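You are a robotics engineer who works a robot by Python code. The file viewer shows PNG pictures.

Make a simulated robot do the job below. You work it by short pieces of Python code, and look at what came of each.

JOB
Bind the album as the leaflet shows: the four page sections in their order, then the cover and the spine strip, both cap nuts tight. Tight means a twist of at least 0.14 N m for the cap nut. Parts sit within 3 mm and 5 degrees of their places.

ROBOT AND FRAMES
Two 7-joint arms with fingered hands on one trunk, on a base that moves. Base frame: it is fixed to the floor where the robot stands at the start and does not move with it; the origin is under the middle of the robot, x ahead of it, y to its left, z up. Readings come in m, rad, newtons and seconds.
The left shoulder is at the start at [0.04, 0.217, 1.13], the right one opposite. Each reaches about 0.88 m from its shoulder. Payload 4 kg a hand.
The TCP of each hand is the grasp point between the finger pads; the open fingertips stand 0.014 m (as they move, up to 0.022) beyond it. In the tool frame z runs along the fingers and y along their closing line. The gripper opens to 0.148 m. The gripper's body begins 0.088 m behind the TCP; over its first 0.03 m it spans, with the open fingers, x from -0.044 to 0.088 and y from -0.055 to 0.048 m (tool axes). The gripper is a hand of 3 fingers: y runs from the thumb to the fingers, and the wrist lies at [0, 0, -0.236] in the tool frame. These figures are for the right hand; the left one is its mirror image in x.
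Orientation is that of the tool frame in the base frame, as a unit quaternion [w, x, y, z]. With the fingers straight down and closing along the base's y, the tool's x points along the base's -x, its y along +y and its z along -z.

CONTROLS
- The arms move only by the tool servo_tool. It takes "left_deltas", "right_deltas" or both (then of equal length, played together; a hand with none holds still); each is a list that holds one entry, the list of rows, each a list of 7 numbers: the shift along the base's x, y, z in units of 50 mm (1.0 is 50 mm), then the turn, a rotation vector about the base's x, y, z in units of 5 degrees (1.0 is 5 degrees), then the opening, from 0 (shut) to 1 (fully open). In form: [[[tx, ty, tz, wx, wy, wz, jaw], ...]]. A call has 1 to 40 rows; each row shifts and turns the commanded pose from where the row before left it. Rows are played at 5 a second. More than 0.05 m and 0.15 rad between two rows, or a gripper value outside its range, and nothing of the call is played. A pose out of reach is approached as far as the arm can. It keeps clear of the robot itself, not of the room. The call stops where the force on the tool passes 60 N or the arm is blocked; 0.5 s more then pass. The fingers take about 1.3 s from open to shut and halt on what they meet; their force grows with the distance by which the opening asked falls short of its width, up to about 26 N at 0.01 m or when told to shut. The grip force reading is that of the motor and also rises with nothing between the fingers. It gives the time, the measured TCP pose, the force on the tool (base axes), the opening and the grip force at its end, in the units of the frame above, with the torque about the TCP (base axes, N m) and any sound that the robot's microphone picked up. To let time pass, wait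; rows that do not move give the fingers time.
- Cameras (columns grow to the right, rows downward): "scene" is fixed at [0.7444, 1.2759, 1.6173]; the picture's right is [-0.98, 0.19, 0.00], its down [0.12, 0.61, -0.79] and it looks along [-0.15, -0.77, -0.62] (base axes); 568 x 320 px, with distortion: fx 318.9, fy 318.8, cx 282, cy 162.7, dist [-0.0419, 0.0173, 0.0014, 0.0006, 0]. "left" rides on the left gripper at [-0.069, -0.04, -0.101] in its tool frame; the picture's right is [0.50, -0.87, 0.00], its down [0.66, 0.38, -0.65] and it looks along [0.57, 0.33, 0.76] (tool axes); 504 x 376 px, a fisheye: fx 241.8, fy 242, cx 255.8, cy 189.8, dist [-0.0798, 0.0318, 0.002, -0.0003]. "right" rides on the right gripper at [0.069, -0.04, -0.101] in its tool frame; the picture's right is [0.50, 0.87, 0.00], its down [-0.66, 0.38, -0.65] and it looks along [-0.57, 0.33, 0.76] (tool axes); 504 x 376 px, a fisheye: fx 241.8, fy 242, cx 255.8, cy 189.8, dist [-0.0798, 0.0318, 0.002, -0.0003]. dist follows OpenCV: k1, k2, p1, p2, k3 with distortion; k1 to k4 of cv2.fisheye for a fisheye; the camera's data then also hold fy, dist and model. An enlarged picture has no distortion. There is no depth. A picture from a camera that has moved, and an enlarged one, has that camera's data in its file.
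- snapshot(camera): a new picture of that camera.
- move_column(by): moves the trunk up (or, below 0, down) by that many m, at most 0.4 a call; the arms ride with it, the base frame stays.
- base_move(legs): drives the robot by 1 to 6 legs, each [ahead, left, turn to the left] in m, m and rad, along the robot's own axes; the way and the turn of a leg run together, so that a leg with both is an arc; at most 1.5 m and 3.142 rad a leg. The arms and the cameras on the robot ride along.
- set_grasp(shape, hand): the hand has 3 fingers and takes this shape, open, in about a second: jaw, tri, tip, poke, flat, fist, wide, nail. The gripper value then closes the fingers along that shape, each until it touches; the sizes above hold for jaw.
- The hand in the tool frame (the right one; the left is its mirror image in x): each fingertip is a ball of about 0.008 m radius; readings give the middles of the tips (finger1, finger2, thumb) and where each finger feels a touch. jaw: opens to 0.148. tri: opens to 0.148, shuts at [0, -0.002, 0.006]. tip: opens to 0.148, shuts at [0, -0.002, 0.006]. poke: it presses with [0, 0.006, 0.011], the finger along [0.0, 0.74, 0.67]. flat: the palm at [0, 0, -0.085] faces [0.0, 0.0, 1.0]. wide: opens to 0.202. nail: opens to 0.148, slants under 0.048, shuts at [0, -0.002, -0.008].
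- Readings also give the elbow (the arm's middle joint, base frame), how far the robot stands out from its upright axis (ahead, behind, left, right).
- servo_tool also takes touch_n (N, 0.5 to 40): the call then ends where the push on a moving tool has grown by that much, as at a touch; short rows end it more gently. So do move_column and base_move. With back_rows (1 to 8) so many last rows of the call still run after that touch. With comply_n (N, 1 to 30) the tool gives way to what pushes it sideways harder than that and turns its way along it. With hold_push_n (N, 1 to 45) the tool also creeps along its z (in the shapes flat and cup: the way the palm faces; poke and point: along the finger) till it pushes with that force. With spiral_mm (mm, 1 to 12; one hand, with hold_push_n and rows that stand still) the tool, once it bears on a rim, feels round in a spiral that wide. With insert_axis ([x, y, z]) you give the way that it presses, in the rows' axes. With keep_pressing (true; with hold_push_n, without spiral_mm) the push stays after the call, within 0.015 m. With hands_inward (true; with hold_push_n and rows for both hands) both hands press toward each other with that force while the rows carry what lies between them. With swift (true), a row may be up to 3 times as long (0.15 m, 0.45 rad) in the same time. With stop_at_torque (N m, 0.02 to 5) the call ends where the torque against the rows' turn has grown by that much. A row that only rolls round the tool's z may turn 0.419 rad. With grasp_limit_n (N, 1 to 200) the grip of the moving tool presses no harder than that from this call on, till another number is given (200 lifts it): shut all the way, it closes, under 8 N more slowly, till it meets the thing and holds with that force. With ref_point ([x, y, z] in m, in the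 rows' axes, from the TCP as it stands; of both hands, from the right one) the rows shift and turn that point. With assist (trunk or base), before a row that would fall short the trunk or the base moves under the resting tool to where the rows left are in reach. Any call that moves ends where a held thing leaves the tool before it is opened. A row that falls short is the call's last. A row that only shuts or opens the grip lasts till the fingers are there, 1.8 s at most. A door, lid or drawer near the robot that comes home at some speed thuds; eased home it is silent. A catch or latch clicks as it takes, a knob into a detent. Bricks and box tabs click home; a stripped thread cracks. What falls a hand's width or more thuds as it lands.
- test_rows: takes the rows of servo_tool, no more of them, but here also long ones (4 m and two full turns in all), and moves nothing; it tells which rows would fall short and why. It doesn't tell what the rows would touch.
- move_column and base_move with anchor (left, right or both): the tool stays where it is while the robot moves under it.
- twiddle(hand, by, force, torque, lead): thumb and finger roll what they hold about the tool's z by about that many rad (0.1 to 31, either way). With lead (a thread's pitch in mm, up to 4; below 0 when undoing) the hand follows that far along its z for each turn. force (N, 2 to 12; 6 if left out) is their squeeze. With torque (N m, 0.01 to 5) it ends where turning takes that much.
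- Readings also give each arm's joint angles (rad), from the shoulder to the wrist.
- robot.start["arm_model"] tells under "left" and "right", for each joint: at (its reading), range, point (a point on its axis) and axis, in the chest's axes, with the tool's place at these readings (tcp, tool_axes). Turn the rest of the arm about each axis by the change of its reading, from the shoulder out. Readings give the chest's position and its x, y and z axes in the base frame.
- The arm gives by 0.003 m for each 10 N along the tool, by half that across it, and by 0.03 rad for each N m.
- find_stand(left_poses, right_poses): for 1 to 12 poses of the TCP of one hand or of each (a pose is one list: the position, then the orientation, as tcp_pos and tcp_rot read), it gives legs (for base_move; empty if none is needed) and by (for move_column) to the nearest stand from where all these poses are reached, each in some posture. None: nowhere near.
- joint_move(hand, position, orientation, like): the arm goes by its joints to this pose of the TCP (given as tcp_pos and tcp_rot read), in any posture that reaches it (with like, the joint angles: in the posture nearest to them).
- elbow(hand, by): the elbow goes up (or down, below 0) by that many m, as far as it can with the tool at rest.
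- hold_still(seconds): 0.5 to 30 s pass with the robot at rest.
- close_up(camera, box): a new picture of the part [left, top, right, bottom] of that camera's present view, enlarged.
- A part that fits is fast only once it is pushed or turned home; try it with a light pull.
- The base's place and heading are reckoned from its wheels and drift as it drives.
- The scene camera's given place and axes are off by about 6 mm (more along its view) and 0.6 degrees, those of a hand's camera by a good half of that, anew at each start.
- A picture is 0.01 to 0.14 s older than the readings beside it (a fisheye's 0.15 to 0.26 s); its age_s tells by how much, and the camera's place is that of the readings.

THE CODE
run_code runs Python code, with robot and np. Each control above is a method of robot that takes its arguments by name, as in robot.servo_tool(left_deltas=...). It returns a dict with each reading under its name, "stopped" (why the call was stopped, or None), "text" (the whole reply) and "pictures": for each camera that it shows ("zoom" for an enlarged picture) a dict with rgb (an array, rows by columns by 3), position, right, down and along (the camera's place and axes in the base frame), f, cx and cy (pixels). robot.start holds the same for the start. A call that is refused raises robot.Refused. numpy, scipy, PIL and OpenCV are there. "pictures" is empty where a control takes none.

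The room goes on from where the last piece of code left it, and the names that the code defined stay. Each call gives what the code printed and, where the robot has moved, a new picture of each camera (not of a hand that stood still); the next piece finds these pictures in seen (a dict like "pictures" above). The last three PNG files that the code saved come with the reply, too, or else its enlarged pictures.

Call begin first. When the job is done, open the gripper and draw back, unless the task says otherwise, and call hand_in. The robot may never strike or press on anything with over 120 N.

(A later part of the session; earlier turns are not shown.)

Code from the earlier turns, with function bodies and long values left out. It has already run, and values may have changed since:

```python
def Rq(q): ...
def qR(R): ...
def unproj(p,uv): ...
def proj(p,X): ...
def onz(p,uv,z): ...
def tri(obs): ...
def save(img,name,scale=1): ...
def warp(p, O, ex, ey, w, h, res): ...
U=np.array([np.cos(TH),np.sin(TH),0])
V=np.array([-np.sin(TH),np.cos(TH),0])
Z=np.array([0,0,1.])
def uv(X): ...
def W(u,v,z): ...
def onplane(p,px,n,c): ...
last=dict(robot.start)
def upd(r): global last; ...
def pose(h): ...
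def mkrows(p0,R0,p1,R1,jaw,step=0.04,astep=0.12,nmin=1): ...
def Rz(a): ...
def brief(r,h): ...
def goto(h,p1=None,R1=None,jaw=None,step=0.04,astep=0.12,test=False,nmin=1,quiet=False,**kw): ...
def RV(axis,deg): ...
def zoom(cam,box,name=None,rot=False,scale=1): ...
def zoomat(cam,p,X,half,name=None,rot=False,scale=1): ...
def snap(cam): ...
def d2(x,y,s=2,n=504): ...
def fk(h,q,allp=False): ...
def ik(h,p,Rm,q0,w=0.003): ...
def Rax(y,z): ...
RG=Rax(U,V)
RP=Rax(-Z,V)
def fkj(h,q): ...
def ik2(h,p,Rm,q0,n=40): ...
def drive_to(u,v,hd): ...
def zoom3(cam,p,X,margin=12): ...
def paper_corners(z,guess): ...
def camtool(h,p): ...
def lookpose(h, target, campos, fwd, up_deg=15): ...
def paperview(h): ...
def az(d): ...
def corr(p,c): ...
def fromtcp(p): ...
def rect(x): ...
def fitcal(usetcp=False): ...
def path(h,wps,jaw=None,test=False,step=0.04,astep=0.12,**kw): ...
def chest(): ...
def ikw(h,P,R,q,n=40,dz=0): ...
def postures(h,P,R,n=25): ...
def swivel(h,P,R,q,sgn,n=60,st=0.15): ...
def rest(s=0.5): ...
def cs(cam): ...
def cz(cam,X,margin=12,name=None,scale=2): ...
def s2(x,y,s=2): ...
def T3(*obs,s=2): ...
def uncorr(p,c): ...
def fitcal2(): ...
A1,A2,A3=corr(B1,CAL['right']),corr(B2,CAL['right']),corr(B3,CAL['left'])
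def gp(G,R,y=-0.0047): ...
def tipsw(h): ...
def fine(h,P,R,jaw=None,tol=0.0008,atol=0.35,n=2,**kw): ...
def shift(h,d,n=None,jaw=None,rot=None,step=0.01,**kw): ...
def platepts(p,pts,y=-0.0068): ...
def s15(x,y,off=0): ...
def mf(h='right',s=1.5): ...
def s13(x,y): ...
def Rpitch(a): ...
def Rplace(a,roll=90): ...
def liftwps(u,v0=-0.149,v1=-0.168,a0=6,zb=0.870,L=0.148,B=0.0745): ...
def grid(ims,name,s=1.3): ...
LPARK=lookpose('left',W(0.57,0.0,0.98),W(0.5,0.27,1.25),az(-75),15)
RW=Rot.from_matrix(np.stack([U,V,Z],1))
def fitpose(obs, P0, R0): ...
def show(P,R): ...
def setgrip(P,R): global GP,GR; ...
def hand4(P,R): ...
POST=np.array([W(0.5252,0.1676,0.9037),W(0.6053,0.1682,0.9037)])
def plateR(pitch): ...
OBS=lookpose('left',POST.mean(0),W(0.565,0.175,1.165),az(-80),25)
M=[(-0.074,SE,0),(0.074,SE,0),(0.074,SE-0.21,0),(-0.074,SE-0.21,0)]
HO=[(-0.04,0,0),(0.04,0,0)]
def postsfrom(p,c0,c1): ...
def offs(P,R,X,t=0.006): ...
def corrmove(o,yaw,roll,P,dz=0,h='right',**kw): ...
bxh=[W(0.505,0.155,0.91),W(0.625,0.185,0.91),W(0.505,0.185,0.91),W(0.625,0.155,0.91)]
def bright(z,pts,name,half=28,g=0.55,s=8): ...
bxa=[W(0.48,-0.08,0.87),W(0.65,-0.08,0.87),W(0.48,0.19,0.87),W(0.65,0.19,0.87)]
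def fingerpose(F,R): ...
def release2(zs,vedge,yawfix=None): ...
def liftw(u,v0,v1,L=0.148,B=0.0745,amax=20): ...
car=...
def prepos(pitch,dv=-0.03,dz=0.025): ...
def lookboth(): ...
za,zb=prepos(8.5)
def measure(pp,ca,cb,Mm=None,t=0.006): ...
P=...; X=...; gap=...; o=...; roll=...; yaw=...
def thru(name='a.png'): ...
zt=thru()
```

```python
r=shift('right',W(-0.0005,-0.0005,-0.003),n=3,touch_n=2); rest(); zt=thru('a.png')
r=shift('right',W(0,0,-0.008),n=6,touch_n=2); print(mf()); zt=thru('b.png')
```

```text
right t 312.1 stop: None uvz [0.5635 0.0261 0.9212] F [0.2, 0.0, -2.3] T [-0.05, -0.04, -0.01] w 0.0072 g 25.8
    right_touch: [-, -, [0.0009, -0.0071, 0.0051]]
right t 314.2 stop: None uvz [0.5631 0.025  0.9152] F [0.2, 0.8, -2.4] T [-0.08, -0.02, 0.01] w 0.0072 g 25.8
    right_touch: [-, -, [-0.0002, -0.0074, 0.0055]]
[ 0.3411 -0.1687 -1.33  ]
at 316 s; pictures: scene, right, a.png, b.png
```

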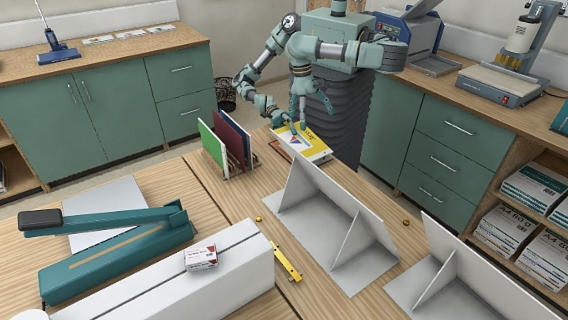

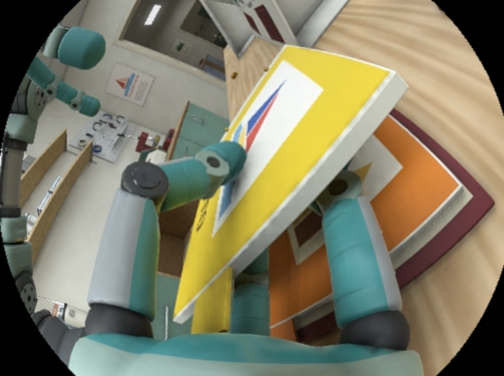

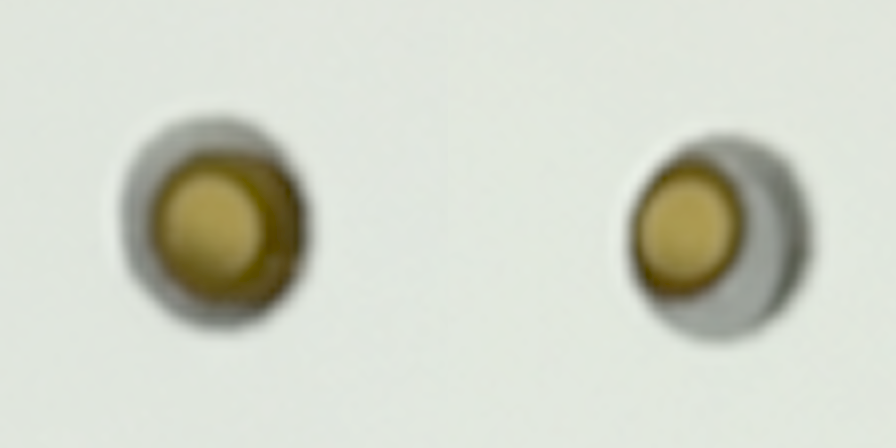

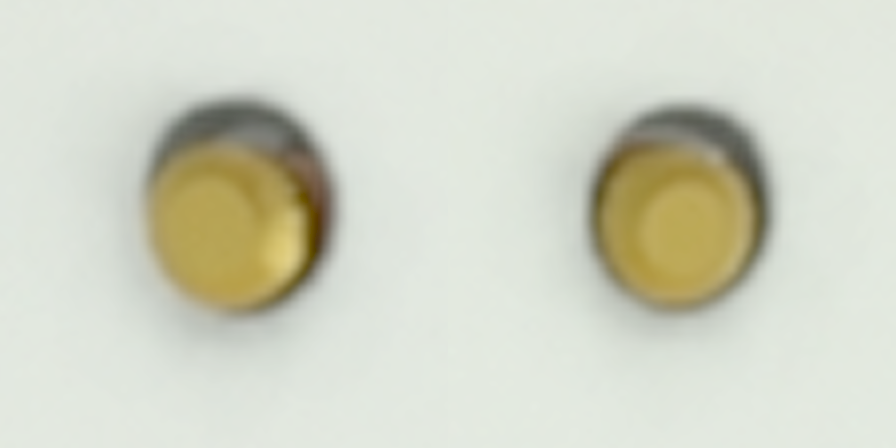

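```python
def release(zs,vedge=-0.028,down=0.004):
    r=shift('right',W(0,-0.0002,-down),n=4,touch_n=2)
    r=shift('right',[0,0,0],n=4,jaw=0.18); print(mf(),uv(tipsw('right')))
    T,Q=pose('right'); F=uv(T+Q.apply([0,0.0115,0.006])); cur=np.degrees(np.arcsin(-Q.apply([0,0,1])[2]))
    ex=Q.apply([1,0,0]); Q2=RV(U,-(20-cur))*RV(V,np.degrees(np.arcsin(ex[2])))*Q
    r=path('right',[fingerpose(W(F[0],vedge+0.015,zs+0.0145),Q2)],step=0.005,astep=0.03,touch_n=3)
    if r['stopped']: return r
    print(mf(),uv(tipsw('right')))
    r=shift('right',W(0,-0.055,-0.002),n=14,touch_n=3)
    if not r['stopped']: r=shift('right',W(0,-0.03,0.01),n=3,touch_n=3)
    rest(); cz('left',bxa,3,'a.png'); cz('scene',bxa,8,'b.png')
    return r
r=release(0.871)
```

```text
right t 316.9 stop: None uvz [0.564  0.0252 0.9099] F [-0.4, -0.3, -1.9] T [-0.02, -0.07, -0.01] w 0.0072 g 26.2
    right_touch: [-, -, [0.0, -0.0072, 0.0046]]
right t 319.2 stop: None uvz [0.5641 0.0251 0.9098] F [1.3, -0.7, -2.0] T [-0.03, -0.03, -0.02] w 0.026 g 0.1
    right_touch: [[0.02, 0.0041, 0.0076], [-0.0189, 0.0039, 0.0059], -]
[ 0.1325 -0.0462 -2.64  ] [[0.5824 0.0292 0.8993]
 [0.5467 0.0315 0.8969]
 [0.5636 0.0339 0.9304]]
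right t 323.0 stop: None uvz [ 0.564  -0.0139  0.8984] F [-0.2, 0.1, -0.6] T [-0.03, -0.02, 0.02] w 0.0253 g 0.0
   q [0.689, 0.635, -1.19, 2.101, -2.562, 0.581, -0.014] elbow [ 0.5257 -0.5131  0.959 ]
[-0.0047  0.3178 -0.94  ] [[ 0.5821 -0.0128  0.8863]
 [ 0.5463 -0.011   0.8848]
 [ 0.5644 -0.0011  0.9162]]
right t 328.6 stop: None uvz [ 0.5652 -0.0683  0.8965] F [0.2, -0.9, -0.3] T [-0.01, 0.0, 0.02] w 0.0268 g 0.1
right t 330.3 stop: None uvz [ 0.5624 -0.0999  0.9077] F [-0.5, -0.3, 1.0] T [0.0, -0.01, -0.01] w 0.0268 g 0.1
at 331 s; pictures: scene, right, a.png, b.png
```

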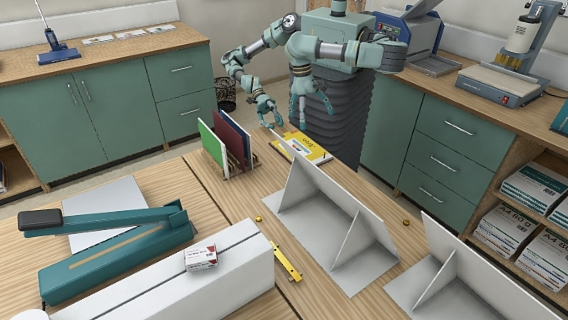

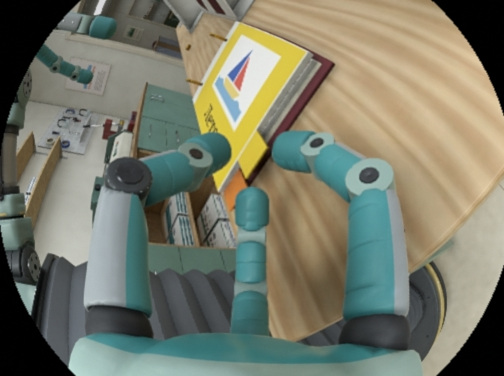

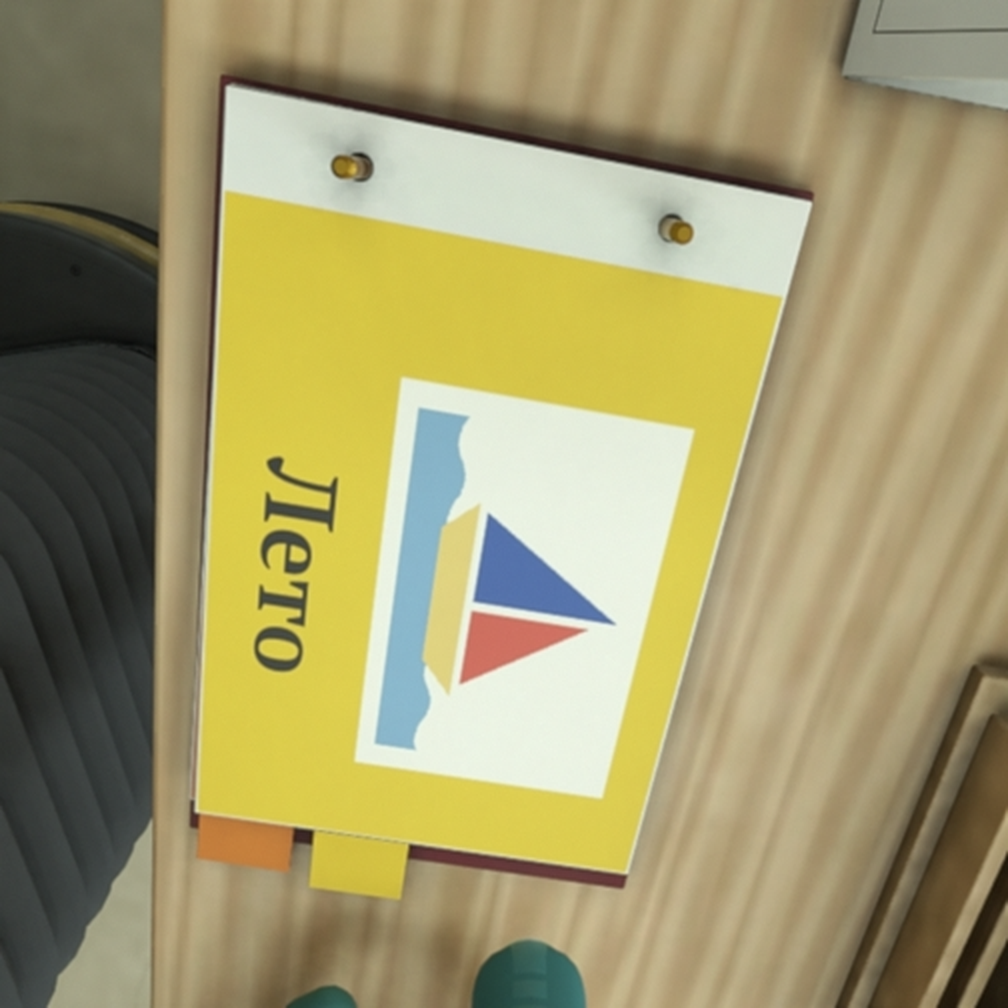

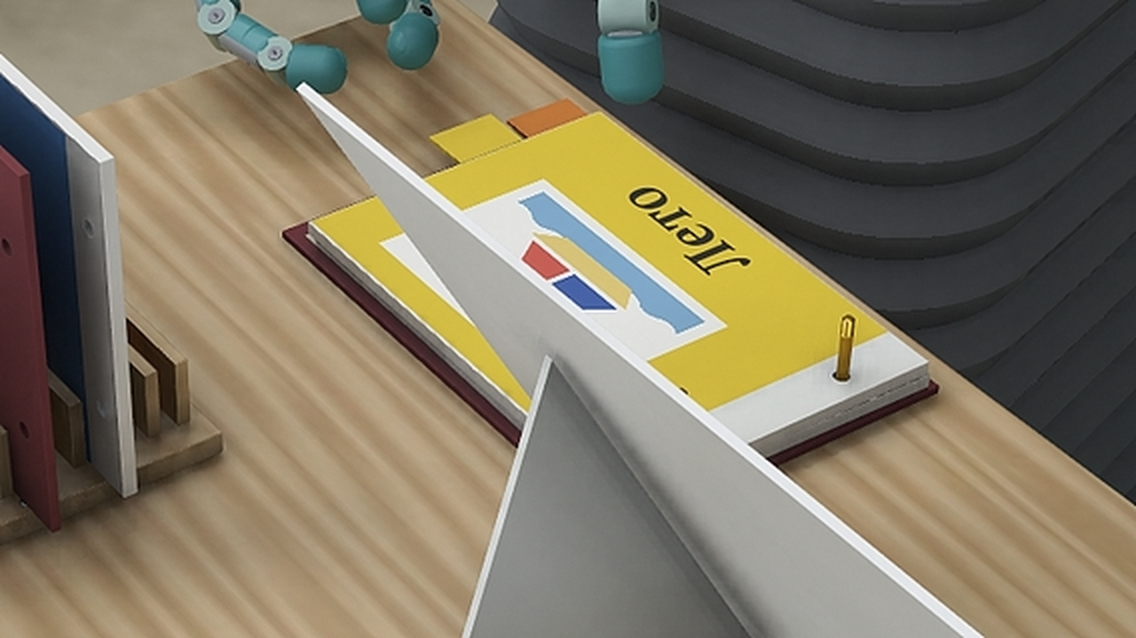

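```python
r=path('left',[LPARK])
r=path('right',[(W(0.6,-0.2,0.98),Rplace(10,70)),(W(0.74,-0.25,1.0),Rplace(0,10))],step=0.025,astep=0.1)
ug=0.8795
tw=[(gp(W(ug,-0.24,0.945),RG,-0.005),RG),(gp(W(ug,-0.125,0.93),RG,-0.005),RG),(gp(W(ug,-0.15,0.945),RG,-0.005),RG)]+liftw(ug,-0.15,-0.17)+[(gp(W(ug,-0.19,1.19),Rpitch(20),-0.005),Rpitch(20))]
path('right',tw,test=True)
for dz in (0,-0.06,-0.12):
    q=np.array(last['right_joint angles']); print(dz)
    for P_,R_ in [tw[0],tw[2],tw[6],tw[7]]:
        q,e,m,el=ikw('right',P_,R_,q,30,dz=dz); print(q.round(2),round(e,4),round(m,2),el)
```

```text
left t 332.5 stop: None uvz [0.524  0.1629 1.1833] F [-0.4, -0.6, 0.0] T [-0.01, 0.0, 0.02] w 0.1457 g 0.1
   q [1.888, 0.908, -1.316, 1.696, -1.831, 2.208, 0.66] elbow [0.2807 0.3487 1.2771]
right t 336.6 stop: None uvz [ 0.7412 -0.2501  0.9979] F [0.3, -1.0, 0.2] T [-0.02, 0.0, 0.03] w 0.0268 g 0.1
   q [1.497, 1.066, -2.093, 1.513, -2.353, -1.121, -0.269] elbow [ 0.5483 -0.6206  1.1563]
12 right hand would fall short: row 2, 3, 4, 5 (row 2: the arm is stretched; short by 0.019 m and 0.017 rad; another posture of the arm reaches the last pose; with assist the robot looks for a place from which the rows are in reach)
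right fingertips at the last pose, as now bent (base frame): [[0.894, 0.185, 1.209], [0.9, 0.173, 1.174], [0.868, 0.167, 1.191]]
0
[ 1.2   0.56 -1.91  0.33 -2.15 -1.82  0.11] 0.0233 0.3 [ 0.6045 -0.4212  1.0387]
[ 1.24  0.45 -1.94  0.4  -2.2  -1.6   0.  ] 0.0148 0.37 [ 0.6079 -0.3806  1.044 ]
[ 1.57  0.56 -2.21  0.71 -2.47 -1.33  0.09] 0.0 0.36 [ 0.6292 -0.4614  1.167 ]
[ 1.92  0.61 -2.21  0.75 -2.56 -1.47  0.48] 0.0 0.3 [ 0.613  -0.4831  1.2761]
-0.06
[ 1.29  0.51 -1.86  0.2  -2.14 -1.96  0.31] 0.0007 0.16 [ 0.6181 -0.4447  1.0238]
[ 1.35  0.47 -1.95  0.45 -2.22 -1.6   0.08] 0.0 0.42 [ 0.6242 -0.4292  1.0394]
[ 1.7   0.6  -2.23  0.8  -2.51 -1.31  0.17] 0.0 0.33 [ 0.6264 -0.4739  1.1478]
[ 1.98  0.55 -2.18  0.6  -2.53 -1.61  0.65] 0.0 0.33 [ 0.6114 -0.4641  1.2369]
-0.12
[ 1.46  0.69 -1.93  0.6  -2.27 -1.67  0.19] 0.0 0.56 [ 0.6164 -0.5027  1.0207]
[ 1.49  0.57 -1.99  0.69 -2.27 -1.44  0.05] 0.0 0.58 [ 0.6274 -0.4632  1.028 ]
[ 1.81  0.6  -2.24  0.82 -2.53 -1.33  0.28] 0.0 0.33 [ 0.6215 -0.4782  1.1219]
[ 1.96  0.4  -2.11  0.19 -2.41 -1.96  0.93] 0.0026 0.15 [ 0.6168 -0.4066  1.1824]
at 337 s; pictures: scene, right, left
```

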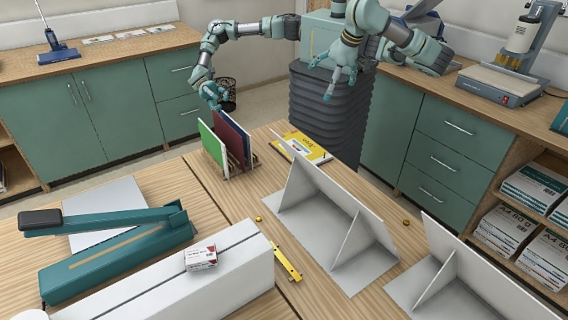

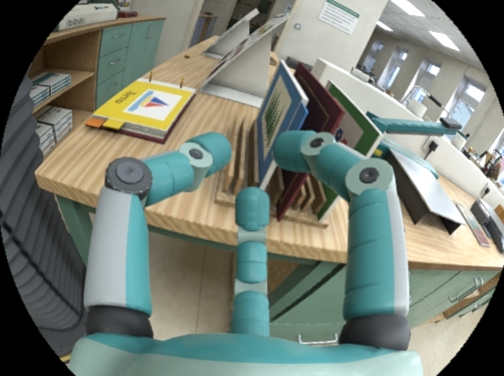

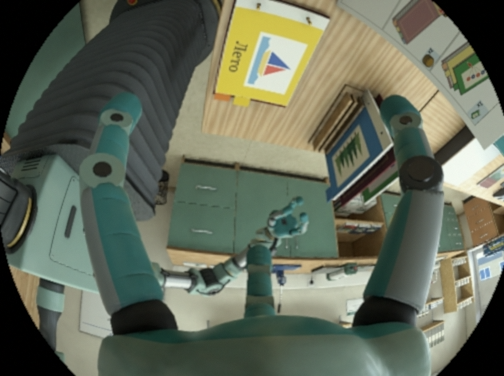

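```python
r=path('right',[(W(0.76,-0.26,1.07),RG)])
r=upd(robot.move_column(by=-0.12)); brief(r,'right'); brief(r,'left')
r=path('right',[(gp(W(0.878,-0.2,0.9625),RG,-0.0045),RG)],jaw=0.15,step=0.02)
fine('right',gp(W(0.878,-0.185,0.9625),RG,-0.0045),RG); print(uv(tipsw('right')))
zb=cz('right',[W(0.81,-0.17,0.9),W(0.90,-0.16,0.98),W(0.88,-0.138,1.02),W(0.88,-0.13,0.9)],5,'b.png')
```

```text
right t 337.8 stop: None uvz [ 0.7612 -0.2596  1.0719] F [0.1, 0.2, 0.6] T [0.0, -0.03, -0.03] w 0.0272 g 0.0
   q [1.656, 1.112, -2.066, 1.52, -2.456, -1.108, -0.218] elbow [ 0.5427 -0.6373  1.1863]
right t 339.8 stop: None uvz [ 0.7599 -0.2608  0.9557] F [-0.9, -0.6, -0.1] T [0.05, 0.03, 0.0] w 0.0272 g 0.0
left t 339.8 stop: None uvz [0.5235 0.162  1.0657] F [0.0, -0.4, -0.1] T [-0.01, -0.01, 0.0] w 0.1457 g 0.0
right t 341.8 stop: None uvz [ 0.8836 -0.2051  0.9596] F [-0.3, 0.2, 0.3] T [-0.02, 0.01, -0.01] w 0.0221 g 0.0
   q [1.524, 0.688, -1.965, 0.75, -2.307, -1.497, 0.096] elbow [ 0.6181 -0.5019  1.0386]
   off by [ 0.0011  0.0009 -0.0029] 0.4 deg
right at [ 0.8809 -0.192   0.9629] err mm [-1.6 -1.   0.4] deg [-0.31  0.18 -0.23] F [-0.1, 0.5, 0.8]
[[ 0.8905 -0.1852  0.9801]
 [ 0.8898 -0.1861  0.9459]
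 [ 0.862  -0.1858  0.9632]]
at 346 s; pictures: scene, right, left, b.png
```

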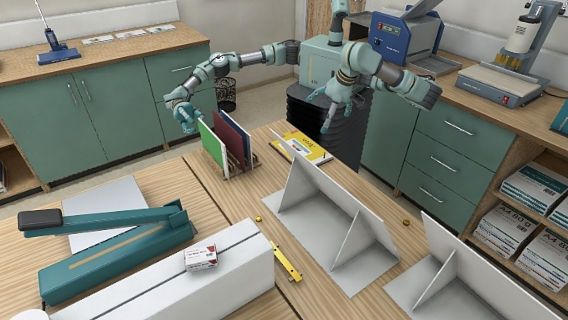

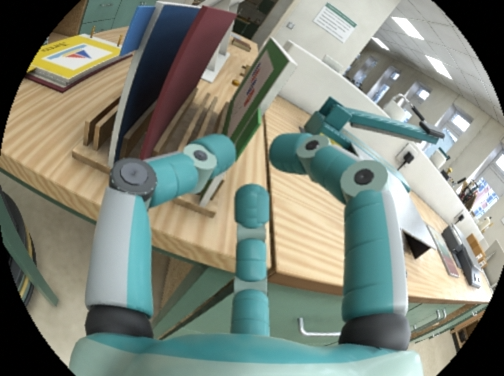

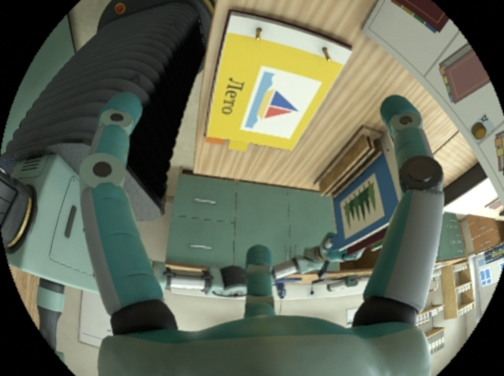

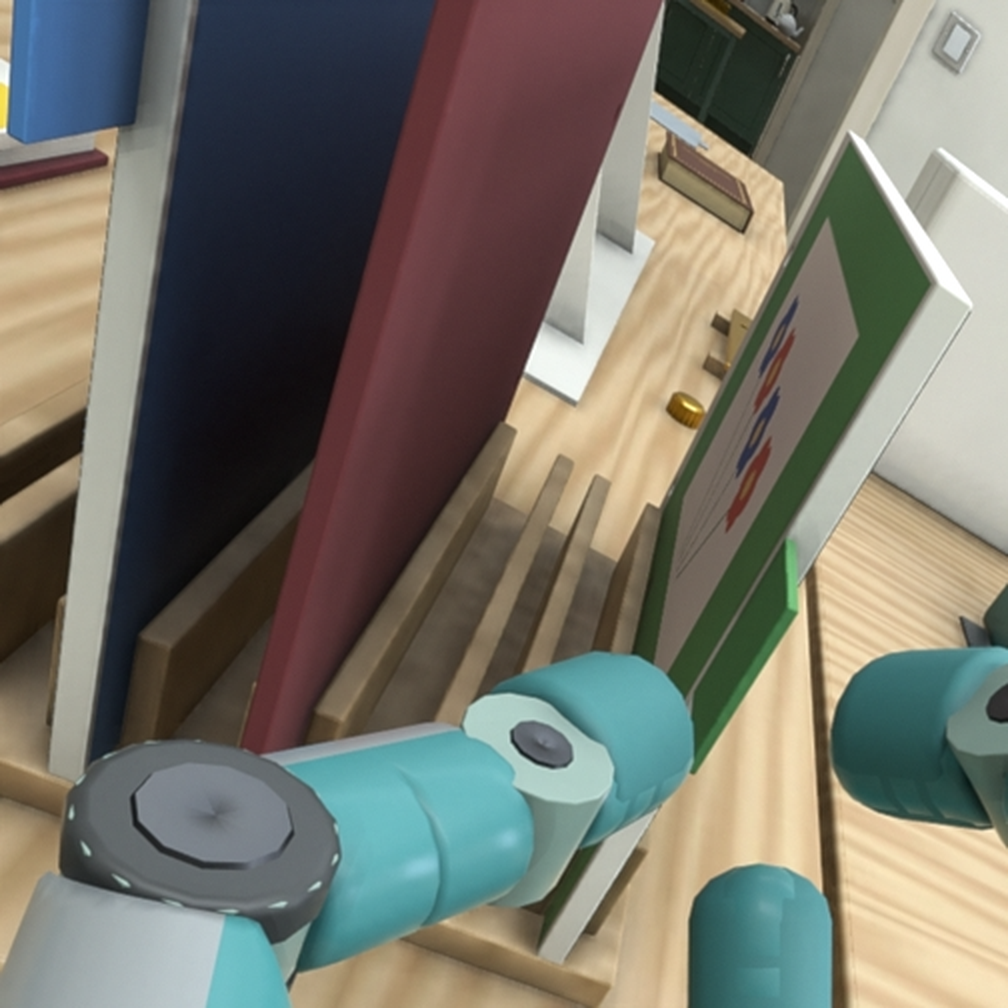

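```python
print(*T3((A2,(711,719)),(A1,(791,676)),(zb,(789,609))), uv(onplane(zb,[s2(789,609),s2(797,610)],V,-0.1615)))
def drawout(d,dv):
    r=shift('right',W(*d),step=0.005,touch_n=2.5); rest(); print(uv(tipsw('right')))
    if r['stopped']: return r
    r=shift('right',[0,0,0],n=2,jaw=0.0,grasp_limit_n=8)
    r=shift('right',W(0,-dv,0),step=0.007,touch_n=6); print(mf())
    r=shift('right',[0,0,0],n=3,jaw=0.17); rest(); print(uv(tipsw('right')))
    return r
r=drawout((0.001,0.034,0),0.078)
fine('right',gp(W(0.8795,-0.23,0.945),RG,-0.005),RG,touch_n=3); print(uv(tipsw('right')))
zb=cz('right',[W(0.86,-0.24,0.9),W(0.90,-0.16,0.98),W(0.877,-0.22,1.02),W(0.88,-0.22,0.87)],5,'b.png')
za=cz('left',[W(0.877,-0.26,0.9),W(0.877,-0.13,0.9),W(0.877,-0.26,1.03),W(0.877,-0.13,1.03)],8,'a.png')
```

```text
[ 0.876  -0.1628  0.9785] [0.0003, 0.0002, 0.0001] [[ 0.8762 -0.1615  0.9779]
 [ 0.8772 -0.1615  0.9783]]
right t 347.5 stop: None uvz [ 0.8855 -0.1571  0.9644] F [-0.4, 0.2, -0.6] T [-0.01, 0.0, 0.0] w 0.0221 g 0.1
[[ 0.8952 -0.1503  0.9816]
 [ 0.8945 -0.1511  0.9475]
 [ 0.8667 -0.1509  0.9647]]
right t 349.7 stop: None uvz [ 0.8852 -0.1573  0.9647] F [-0.9, 0.5, -0.2] T [-0.02, 0.0, 0.0] w 0.0025 g 7.7
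    right_touch: [-, -, [0.0, -0.0048, 0.0057]]
right t 353.4 stop: None uvz [ 0.8837 -0.2371  0.9624] F [-0.2, 0.3, -0.2] T [-0.01, 0.02, 0.01] w 0.0023 g 8.3
    right_touch: [-, -, [0.0001, -0.005, 0.0062]]
[0.0323 0.4543 0.05  ]
right t 356.5 stop: None uvz [ 0.8838 -0.2374  0.9623] F [0.9, 0.5, 0.3] T [0.0, 0.03, -0.03] w 0.0265 g 0.1
[[ 0.8938 -0.2313  0.9807]
 [ 0.8934 -0.2316  0.944 ]
 [ 0.863  -0.2314  0.9624]]
right at [ 0.8857 -0.2372  0.9453] err mm [ 1.2 -1.2  0.3] deg [ 0.16 -0.09 -0.05] F [0.2, -0.6, -0.6]
[[ 0.8957 -0.2311  0.9636]
 [ 0.8955 -0.2312  0.9269]
 [ 0.8649 -0.2312  0.9453]]
at 361 s; pictures: scene, right, b.png, a.png
```

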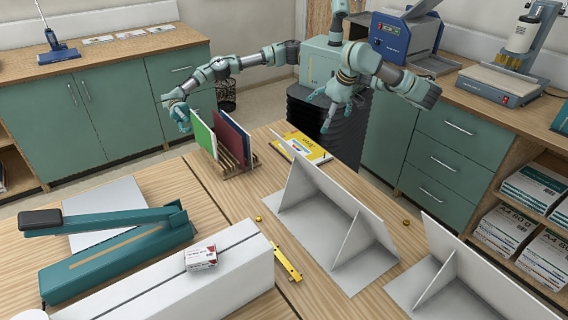

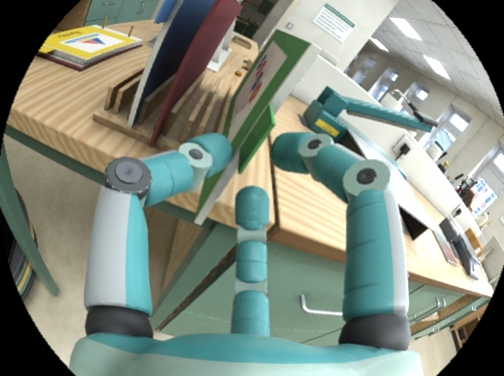

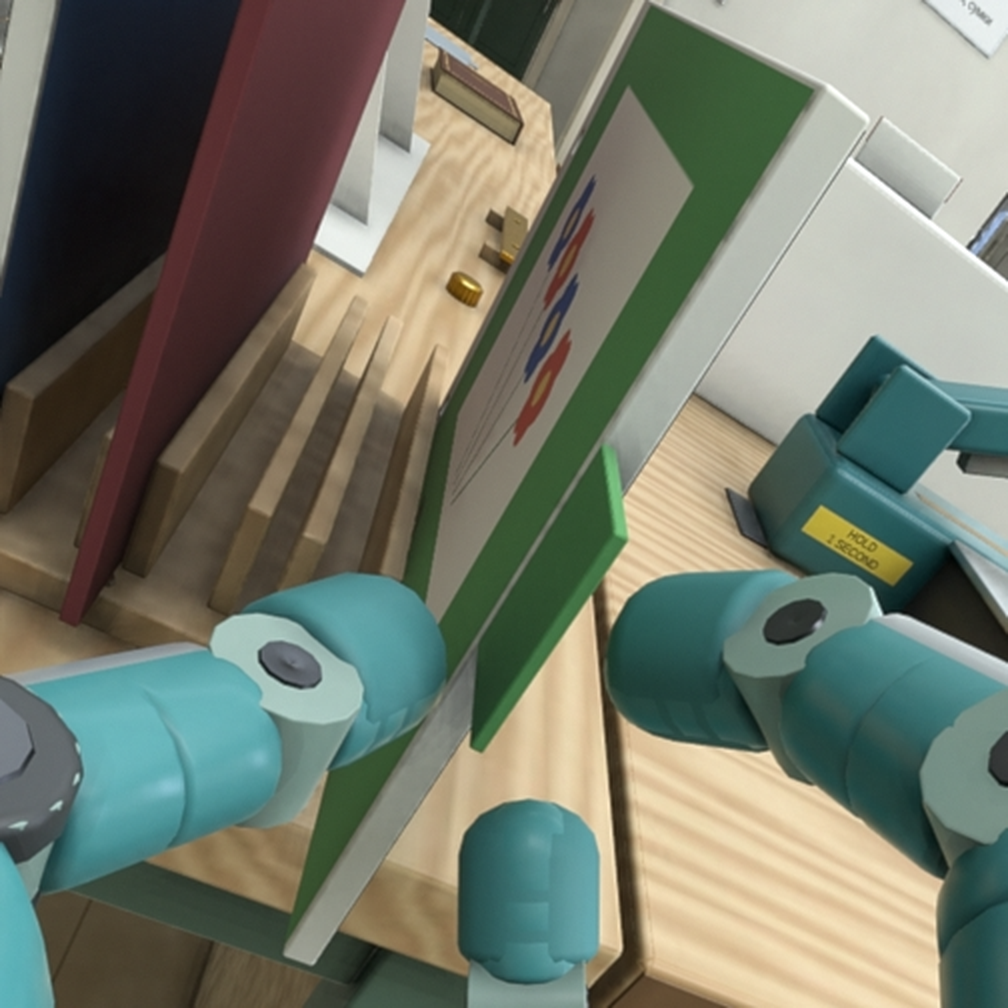

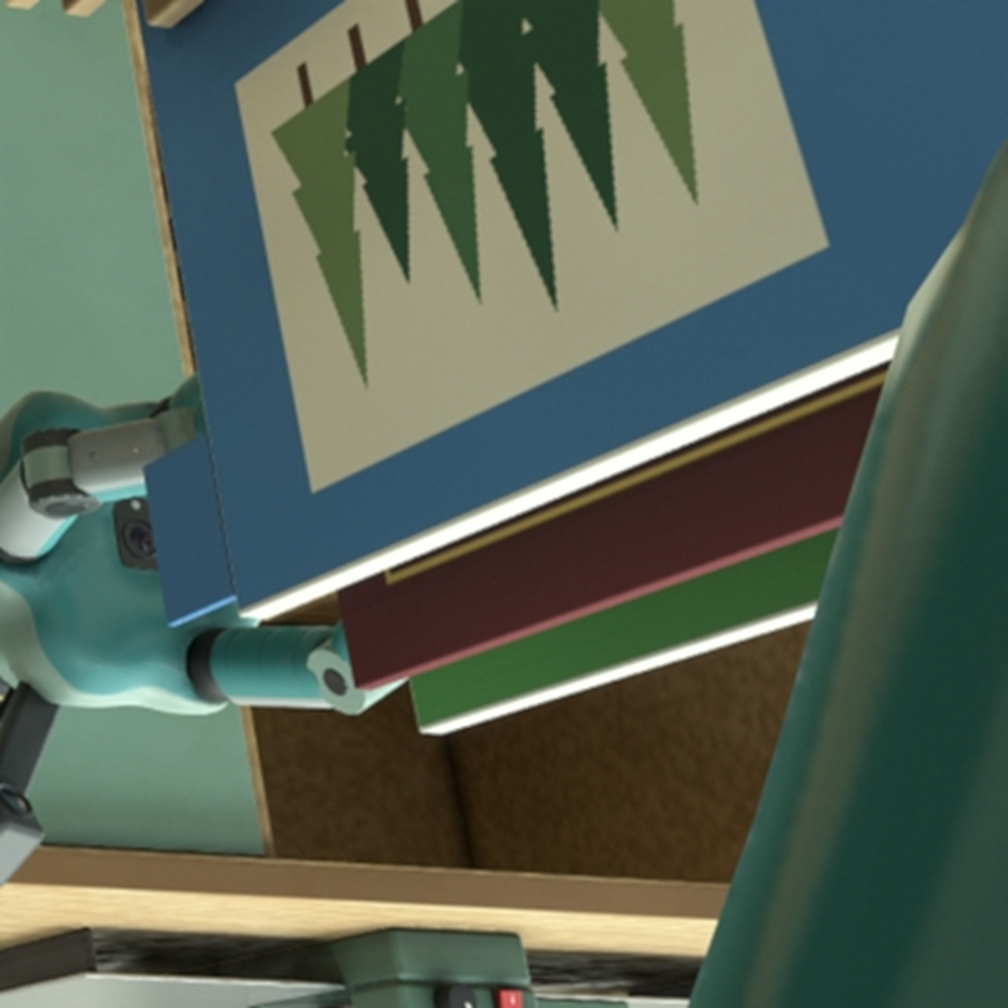

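```python
X_,e=T3((za,(420,729)),(zb,(818,82))); print(X_,e,uv(onz(zb,[s2(285,955)],0.870)),uv(onz(zb,[s2(818,82)],1.017)))
def deepgrip(uy,ve,deps=(0.01,0.035,0.061),zc=0.945):
    for dep in deps:
        r=goto('right',gp(W(uy,ve+dep,zc),RG,-0.005),RG,step=0.005,touch_n=2.5)
        if r['stopped']: return r
        rest()
    r=fine('right',gp(W(uy,ve+deps[-1],zc),RG,-0.0045),RG,n=1,touch_n=2.5)
    print(uv(tipsw('right')))
    r=shift('right',[0,0,0],n=3,jaw=0.0,grasp_limit_n=200); print(r['right_fingertips'],mf())
    return r
uy=X_[0]+0.003; ve=X_[1]
if abs(uy-0.880)<0.004 and abs(ve+0.216)<0.008:
    r=deepgrip(uy,ve)
    i1=cs('right'); save(i1['rgb'],'a.png')
    if not r['stopped']: r=path('right',liftw(uy,ve+0.061,-0.17),step=0.005,astep=0.03,touch_n=6)
    if not r['stopped']: r=path('right',[(gp(W(uy,-0.175,1.07),Rpitch(20),-0.005),Rpitch(20))],step=0.005,touch_n=5)
    print(mf())
```

```text
[ 0.8756 -0.2148  1.0165] [0.0003, 0.0003] [[ 0.8769 -0.2154  0.87  ]] [[ 0.8767 -0.2101  1.017 ]]
right t 362.3 stop: None uvz [ 0.8821 -0.2083  0.9433] F [-0.8, 0.6, -0.4] T [-0.03, 0.0, -0.03] w 0.0265 g 0.0
   off by [-0.0015  0.0026 -0.0017] 0.6 deg
right t 364.3 stop: None uvz [ 0.8844 -0.1861  0.9449] F [-0.2, -0.7, 0.1] T [0.03, 0.01, -0.03] w 0.0265 g 0.1
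right t 366.6 stop: None uvz [ 0.8838 -0.1609  0.945 ] F [-0.1, -0.9, 1.0] T [0.0, -0.03, -0.03] w 0.0265 g 0.1
right at [ 0.8839 -0.1583  0.9457] err mm [0.8 1.5 0.7] deg [ 0.16  0.2  -0.12] F [0.3, 0.4, -0.4]
[[ 0.8939 -0.1523  0.964 ]
 [ 0.8935 -0.1524  0.9273]
 [ 0.8631 -0.1523  0.9458]]
right t 370.8 stop: None uvz [ 0.8836 -0.1579  0.9457] F [-0.4, -0.3, -0.1] T [-0.01, 0.0, 0.06] w 0.0069 g 25.2
    right_touch: [-, -, [-0.0008, -0.0064, 0.005]]
[[0.0055, 0.0036, 0.005], [-0.0047, 0.003, 0.0041], [-0.0001, -0.0118, 0.005]] [ 0.0378  0.5934 -0.12  ]
right t 375.4 stop: None uvz [ 0.8816 -0.1776  0.9931] F [0.4, -0.1, -1.6] T [-0.01, 0.01, 0.05] w 0.0069 g 25.6
   q [1.819, 0.632, -2.206, 0.864, -2.578, -1.306, 0.276] elbow [ 0.6186 -0.4856  1.1237]
right t 379.1 stop: None uvz [ 0.8858 -0.1806  1.0713] F [-0.7, -1.0, -1.5] T [-0.08, -0.01, 0.0] w 0.0067 g 26.0
   q [1.939, 0.602, -2.22, 0.789, -2.571, -1.41, 0.457] elbow [ 0.6103 -0.4803  1.1625]
[-0.0668  0.0723 -1.2   ]
at 381 s; pictures: scene, right, a.png
```

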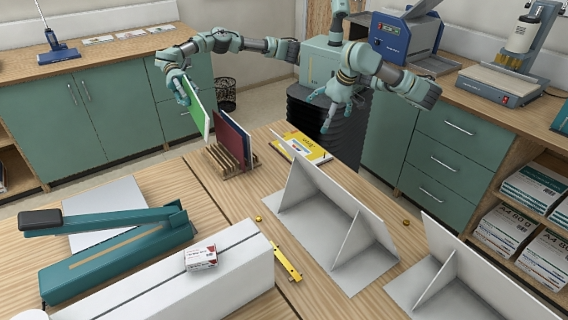

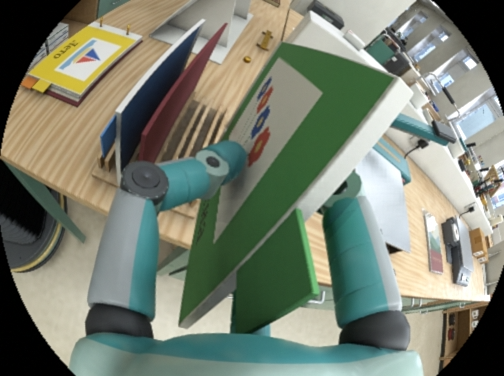

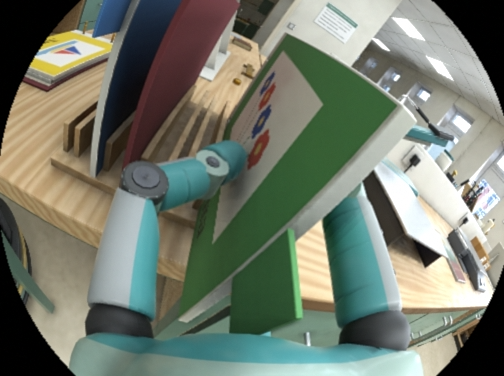

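```python
r=upd(robot.move_column(by=0.12,touch_n=8)); brief(r,'right'); brief(r,'left'); print(mf())
if not r['stopped'] and pose('right')[0][2]>1.18:
    r=path('right',car,step=0.012,astep=0.05); print(mf())
    za,zb=prepos(9.5)
```

```text
right t 388.6 stop: None uvz [ 0.8864 -0.1795  1.1904] F [-0.5, 0.2, -0.7] T [-0.04, 0.0, -0.03] w 0.0067 g 26.1
left t 388.6 stop: None uvz [0.525  0.1624 1.1827] F [-0.4, 0.1, 0.9] T [0.01, 0.01, -0.04] w 0.1457 g 0.0
[ 0.1655  0.005  -1.32  ]
right t 400.3 stop: None uvz [ 0.5645 -0.0503  1.0381] F [0.0, 0.0, -0.8] T [-0.06, -0.04, -0.02] w 0.0067 g 25.8
   q [1.417, 0.834, -1.627, 2.328, -2.522, 0.433, 0.579] elbow [ 0.5966 -0.5501  1.1414]
[-0.0562  0.1222 -1.49  ]
right t 406.6 stop: None uvz [ 0.5639 -0.0037  0.9441] F [0.2, 1.2, -1.1] T [-0.09, -0.06, 0.01] w 0.0067 g 25.9
   q [0.721, 0.651, -1.229, 2.107, -2.688, 0.312, 0.237] elbow [ 0.53   -0.5176  0.9594]
left t 408.4 stop: None uvz [0.5709 0.123  1.0497] F [0.3, 0.4, 0.6] T [0.0, -0.01, 0.0] w 0.1457 g 0.1
   q [1.866, 0.546, -1.676, 1.808, -2.225, 2.225, 0.84] elbow [0.3899 0.2731 1.2756]
at 409 s; pictures: scene, right, left, a.png, b.png
```

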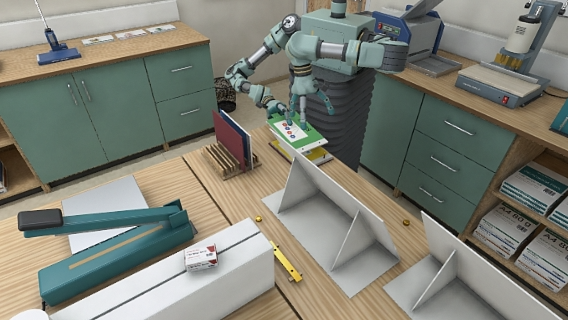

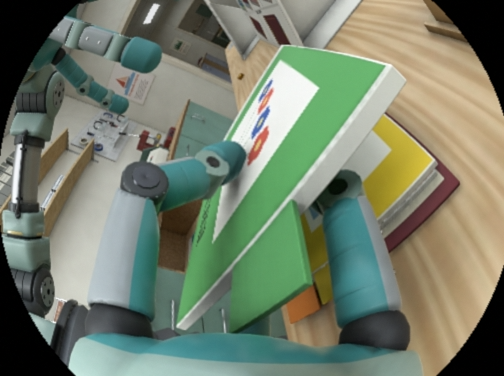

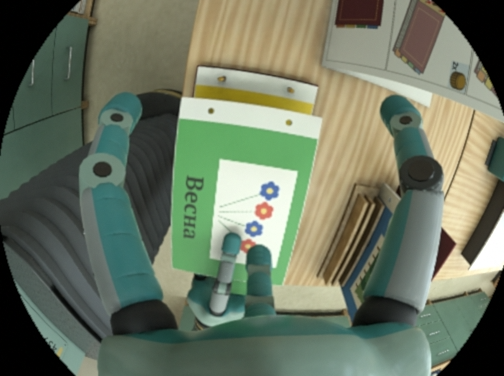

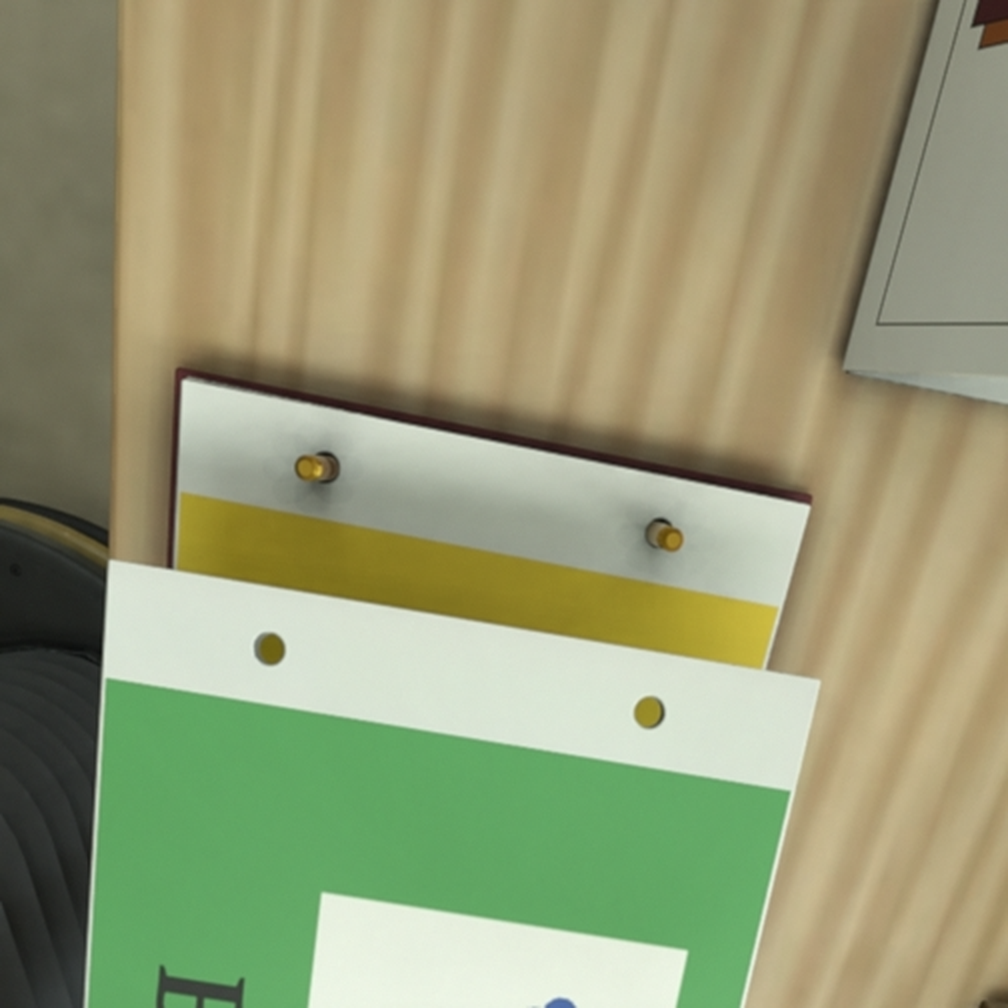

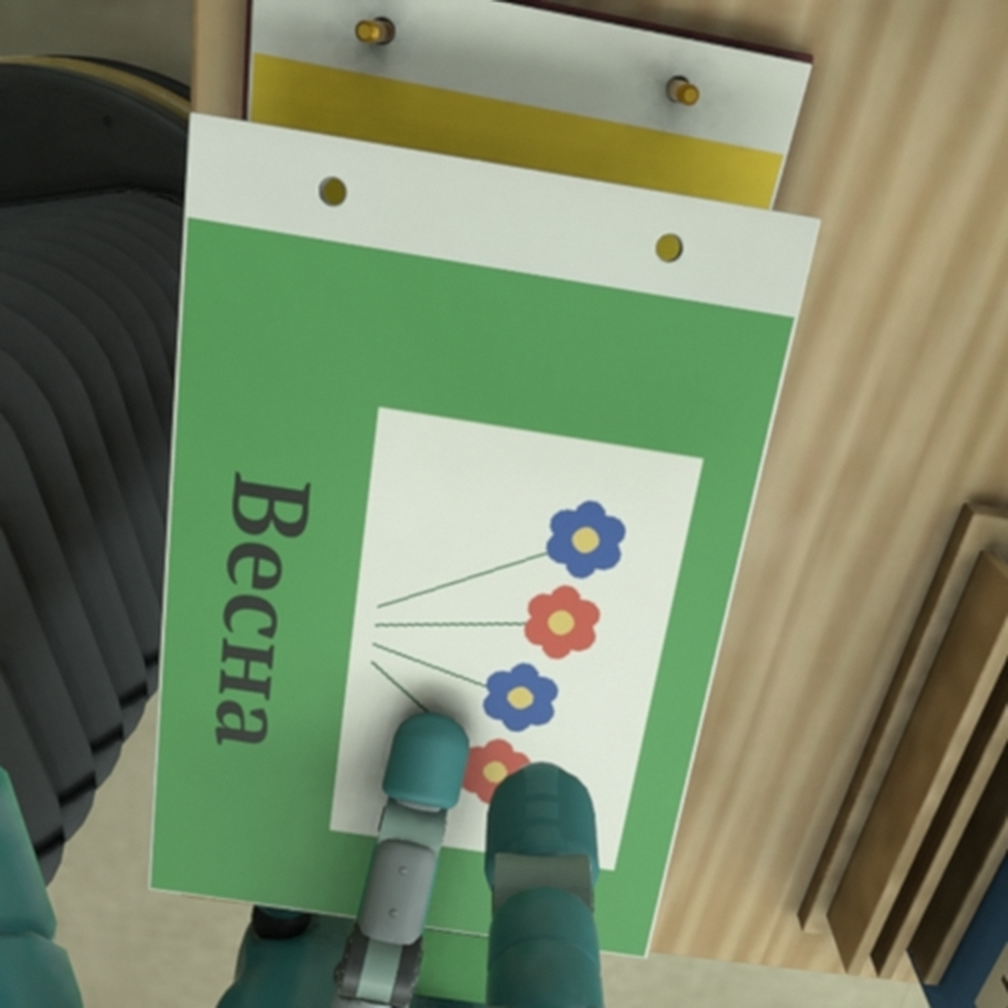

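```python
def over(X,P,R,pitch,gap=0.003,t=0.006,h='right'):
    d=X[1]-X[0]; Rt=Rz(np.degrees(np.arctan2(d@V,d@U)))*RV(U,-pitch)*RW
    Pt=X.mean(0)-Rt.apply([0,0,-t*0.6]); Pt[2]=X.mean(0)[2]+gap+t*np.cos(np.radians(pitch))
    T,Q=pose(h); rot=Rt*R.inv(); dd=Pt+rot.apply(T-P)-T
    print('move',(1000*uv(dd)).round(1),uv(rot.as_rotvec(degrees=True)).round(2))
    r=shift(h,dd,rot=rot,n=max(2,int(np.ceil(np.linalg.norm(dd)/0.005))),touch_n=2); rest(1); return r
X,P,R,o,yaw,roll,gap=measure([(306.5,467),(672,539.5)],[(108,559),(821,681),(269,648.5),(649.5,712)],[(648,957),(149,888)])
r=over(X,P,R,10); zt=thru()
```

```text
posts [[0.5208, 0.1683, 0.9012], [0.6008, 0.1684, 0.9012]]
holes mid [0.5603 0.135  0.9269] yaw,pitch,roll [ 1.1  -9.6  -1.96]
[-0.03  0.26  0.12 -0.11  0.04  0.08 -0.02  0.04  0.36 -0.11 -0.49 -0.23]
in tool [-0.0135 -0.0017  0.1394] [-2.  -5.1 -0.1]
need [ 0.4 33.9  0. ] yaw -1.33 far side high by 1.93 gap mm 19.8
move [ -2.1  34.  -15.9] [-0.42  1.93 -1.33]
right t 411.5 stop: None uvz [0.562  0.03   0.9286] F [0.9, 0.5, -0.9] T [-0.03, -0.04, 0.03] w 0.0067 g 25.8
    right_touch: [-, -, [-0.0005, -0.0073, 0.005]]
at 413 s; pictures: scene, right, a.png
```

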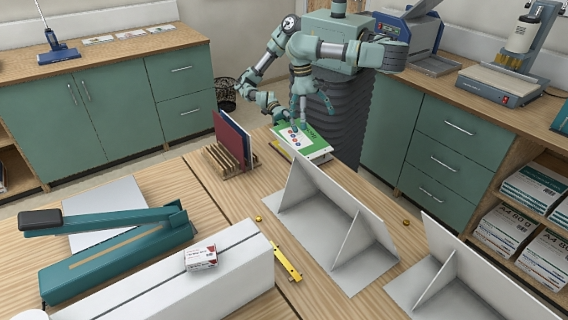

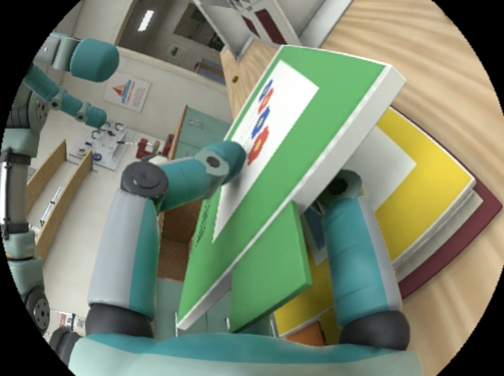

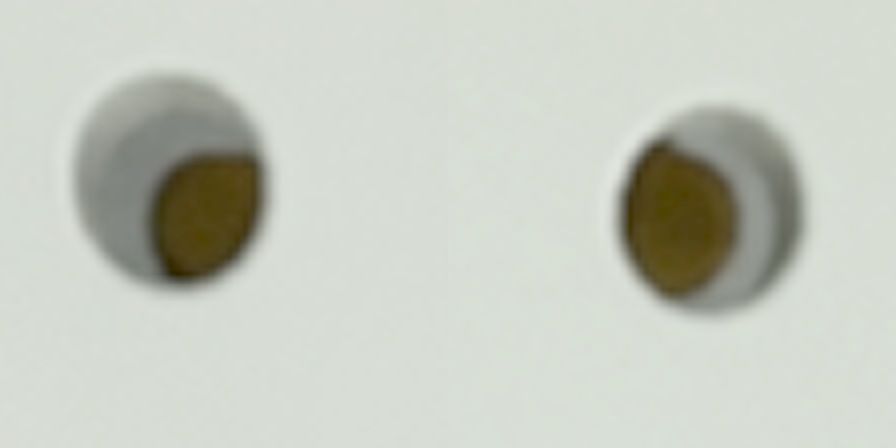

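```python
r=shift('right',W(0.0002,-0.0004,-0.003),n=3,touch_n=2); rest(); zt=thru('a.png')
r=shift('right',W(0,0,-0.007),n=6,touch_n=2); print(mf()); zt=thru('b.png')
```

```text
right t 413.6 stop: None uvz [0.5635 0.0287 0.9257] F [0.2, -0.1, -0.9] T [-0.07, -0.03, -0.01] w 0.0067 g 26.1
    right_touch: [-, -, [-0.0004, -0.0071, 0.0047]]
right t 415.7 stop: None uvz [0.5634 0.0292 0.9187] F [-0.7, 0.1, -1.6] T [-0.06, -0.06, 0.03] w 0.0067 g 26.1
    right_touch: [-, -, [-0.0005, -0.007, 0.0052]]
[ 0.1708  0.068  -1.23  ]
at 417 s; pictures: scene, right, a.png, b.png
```

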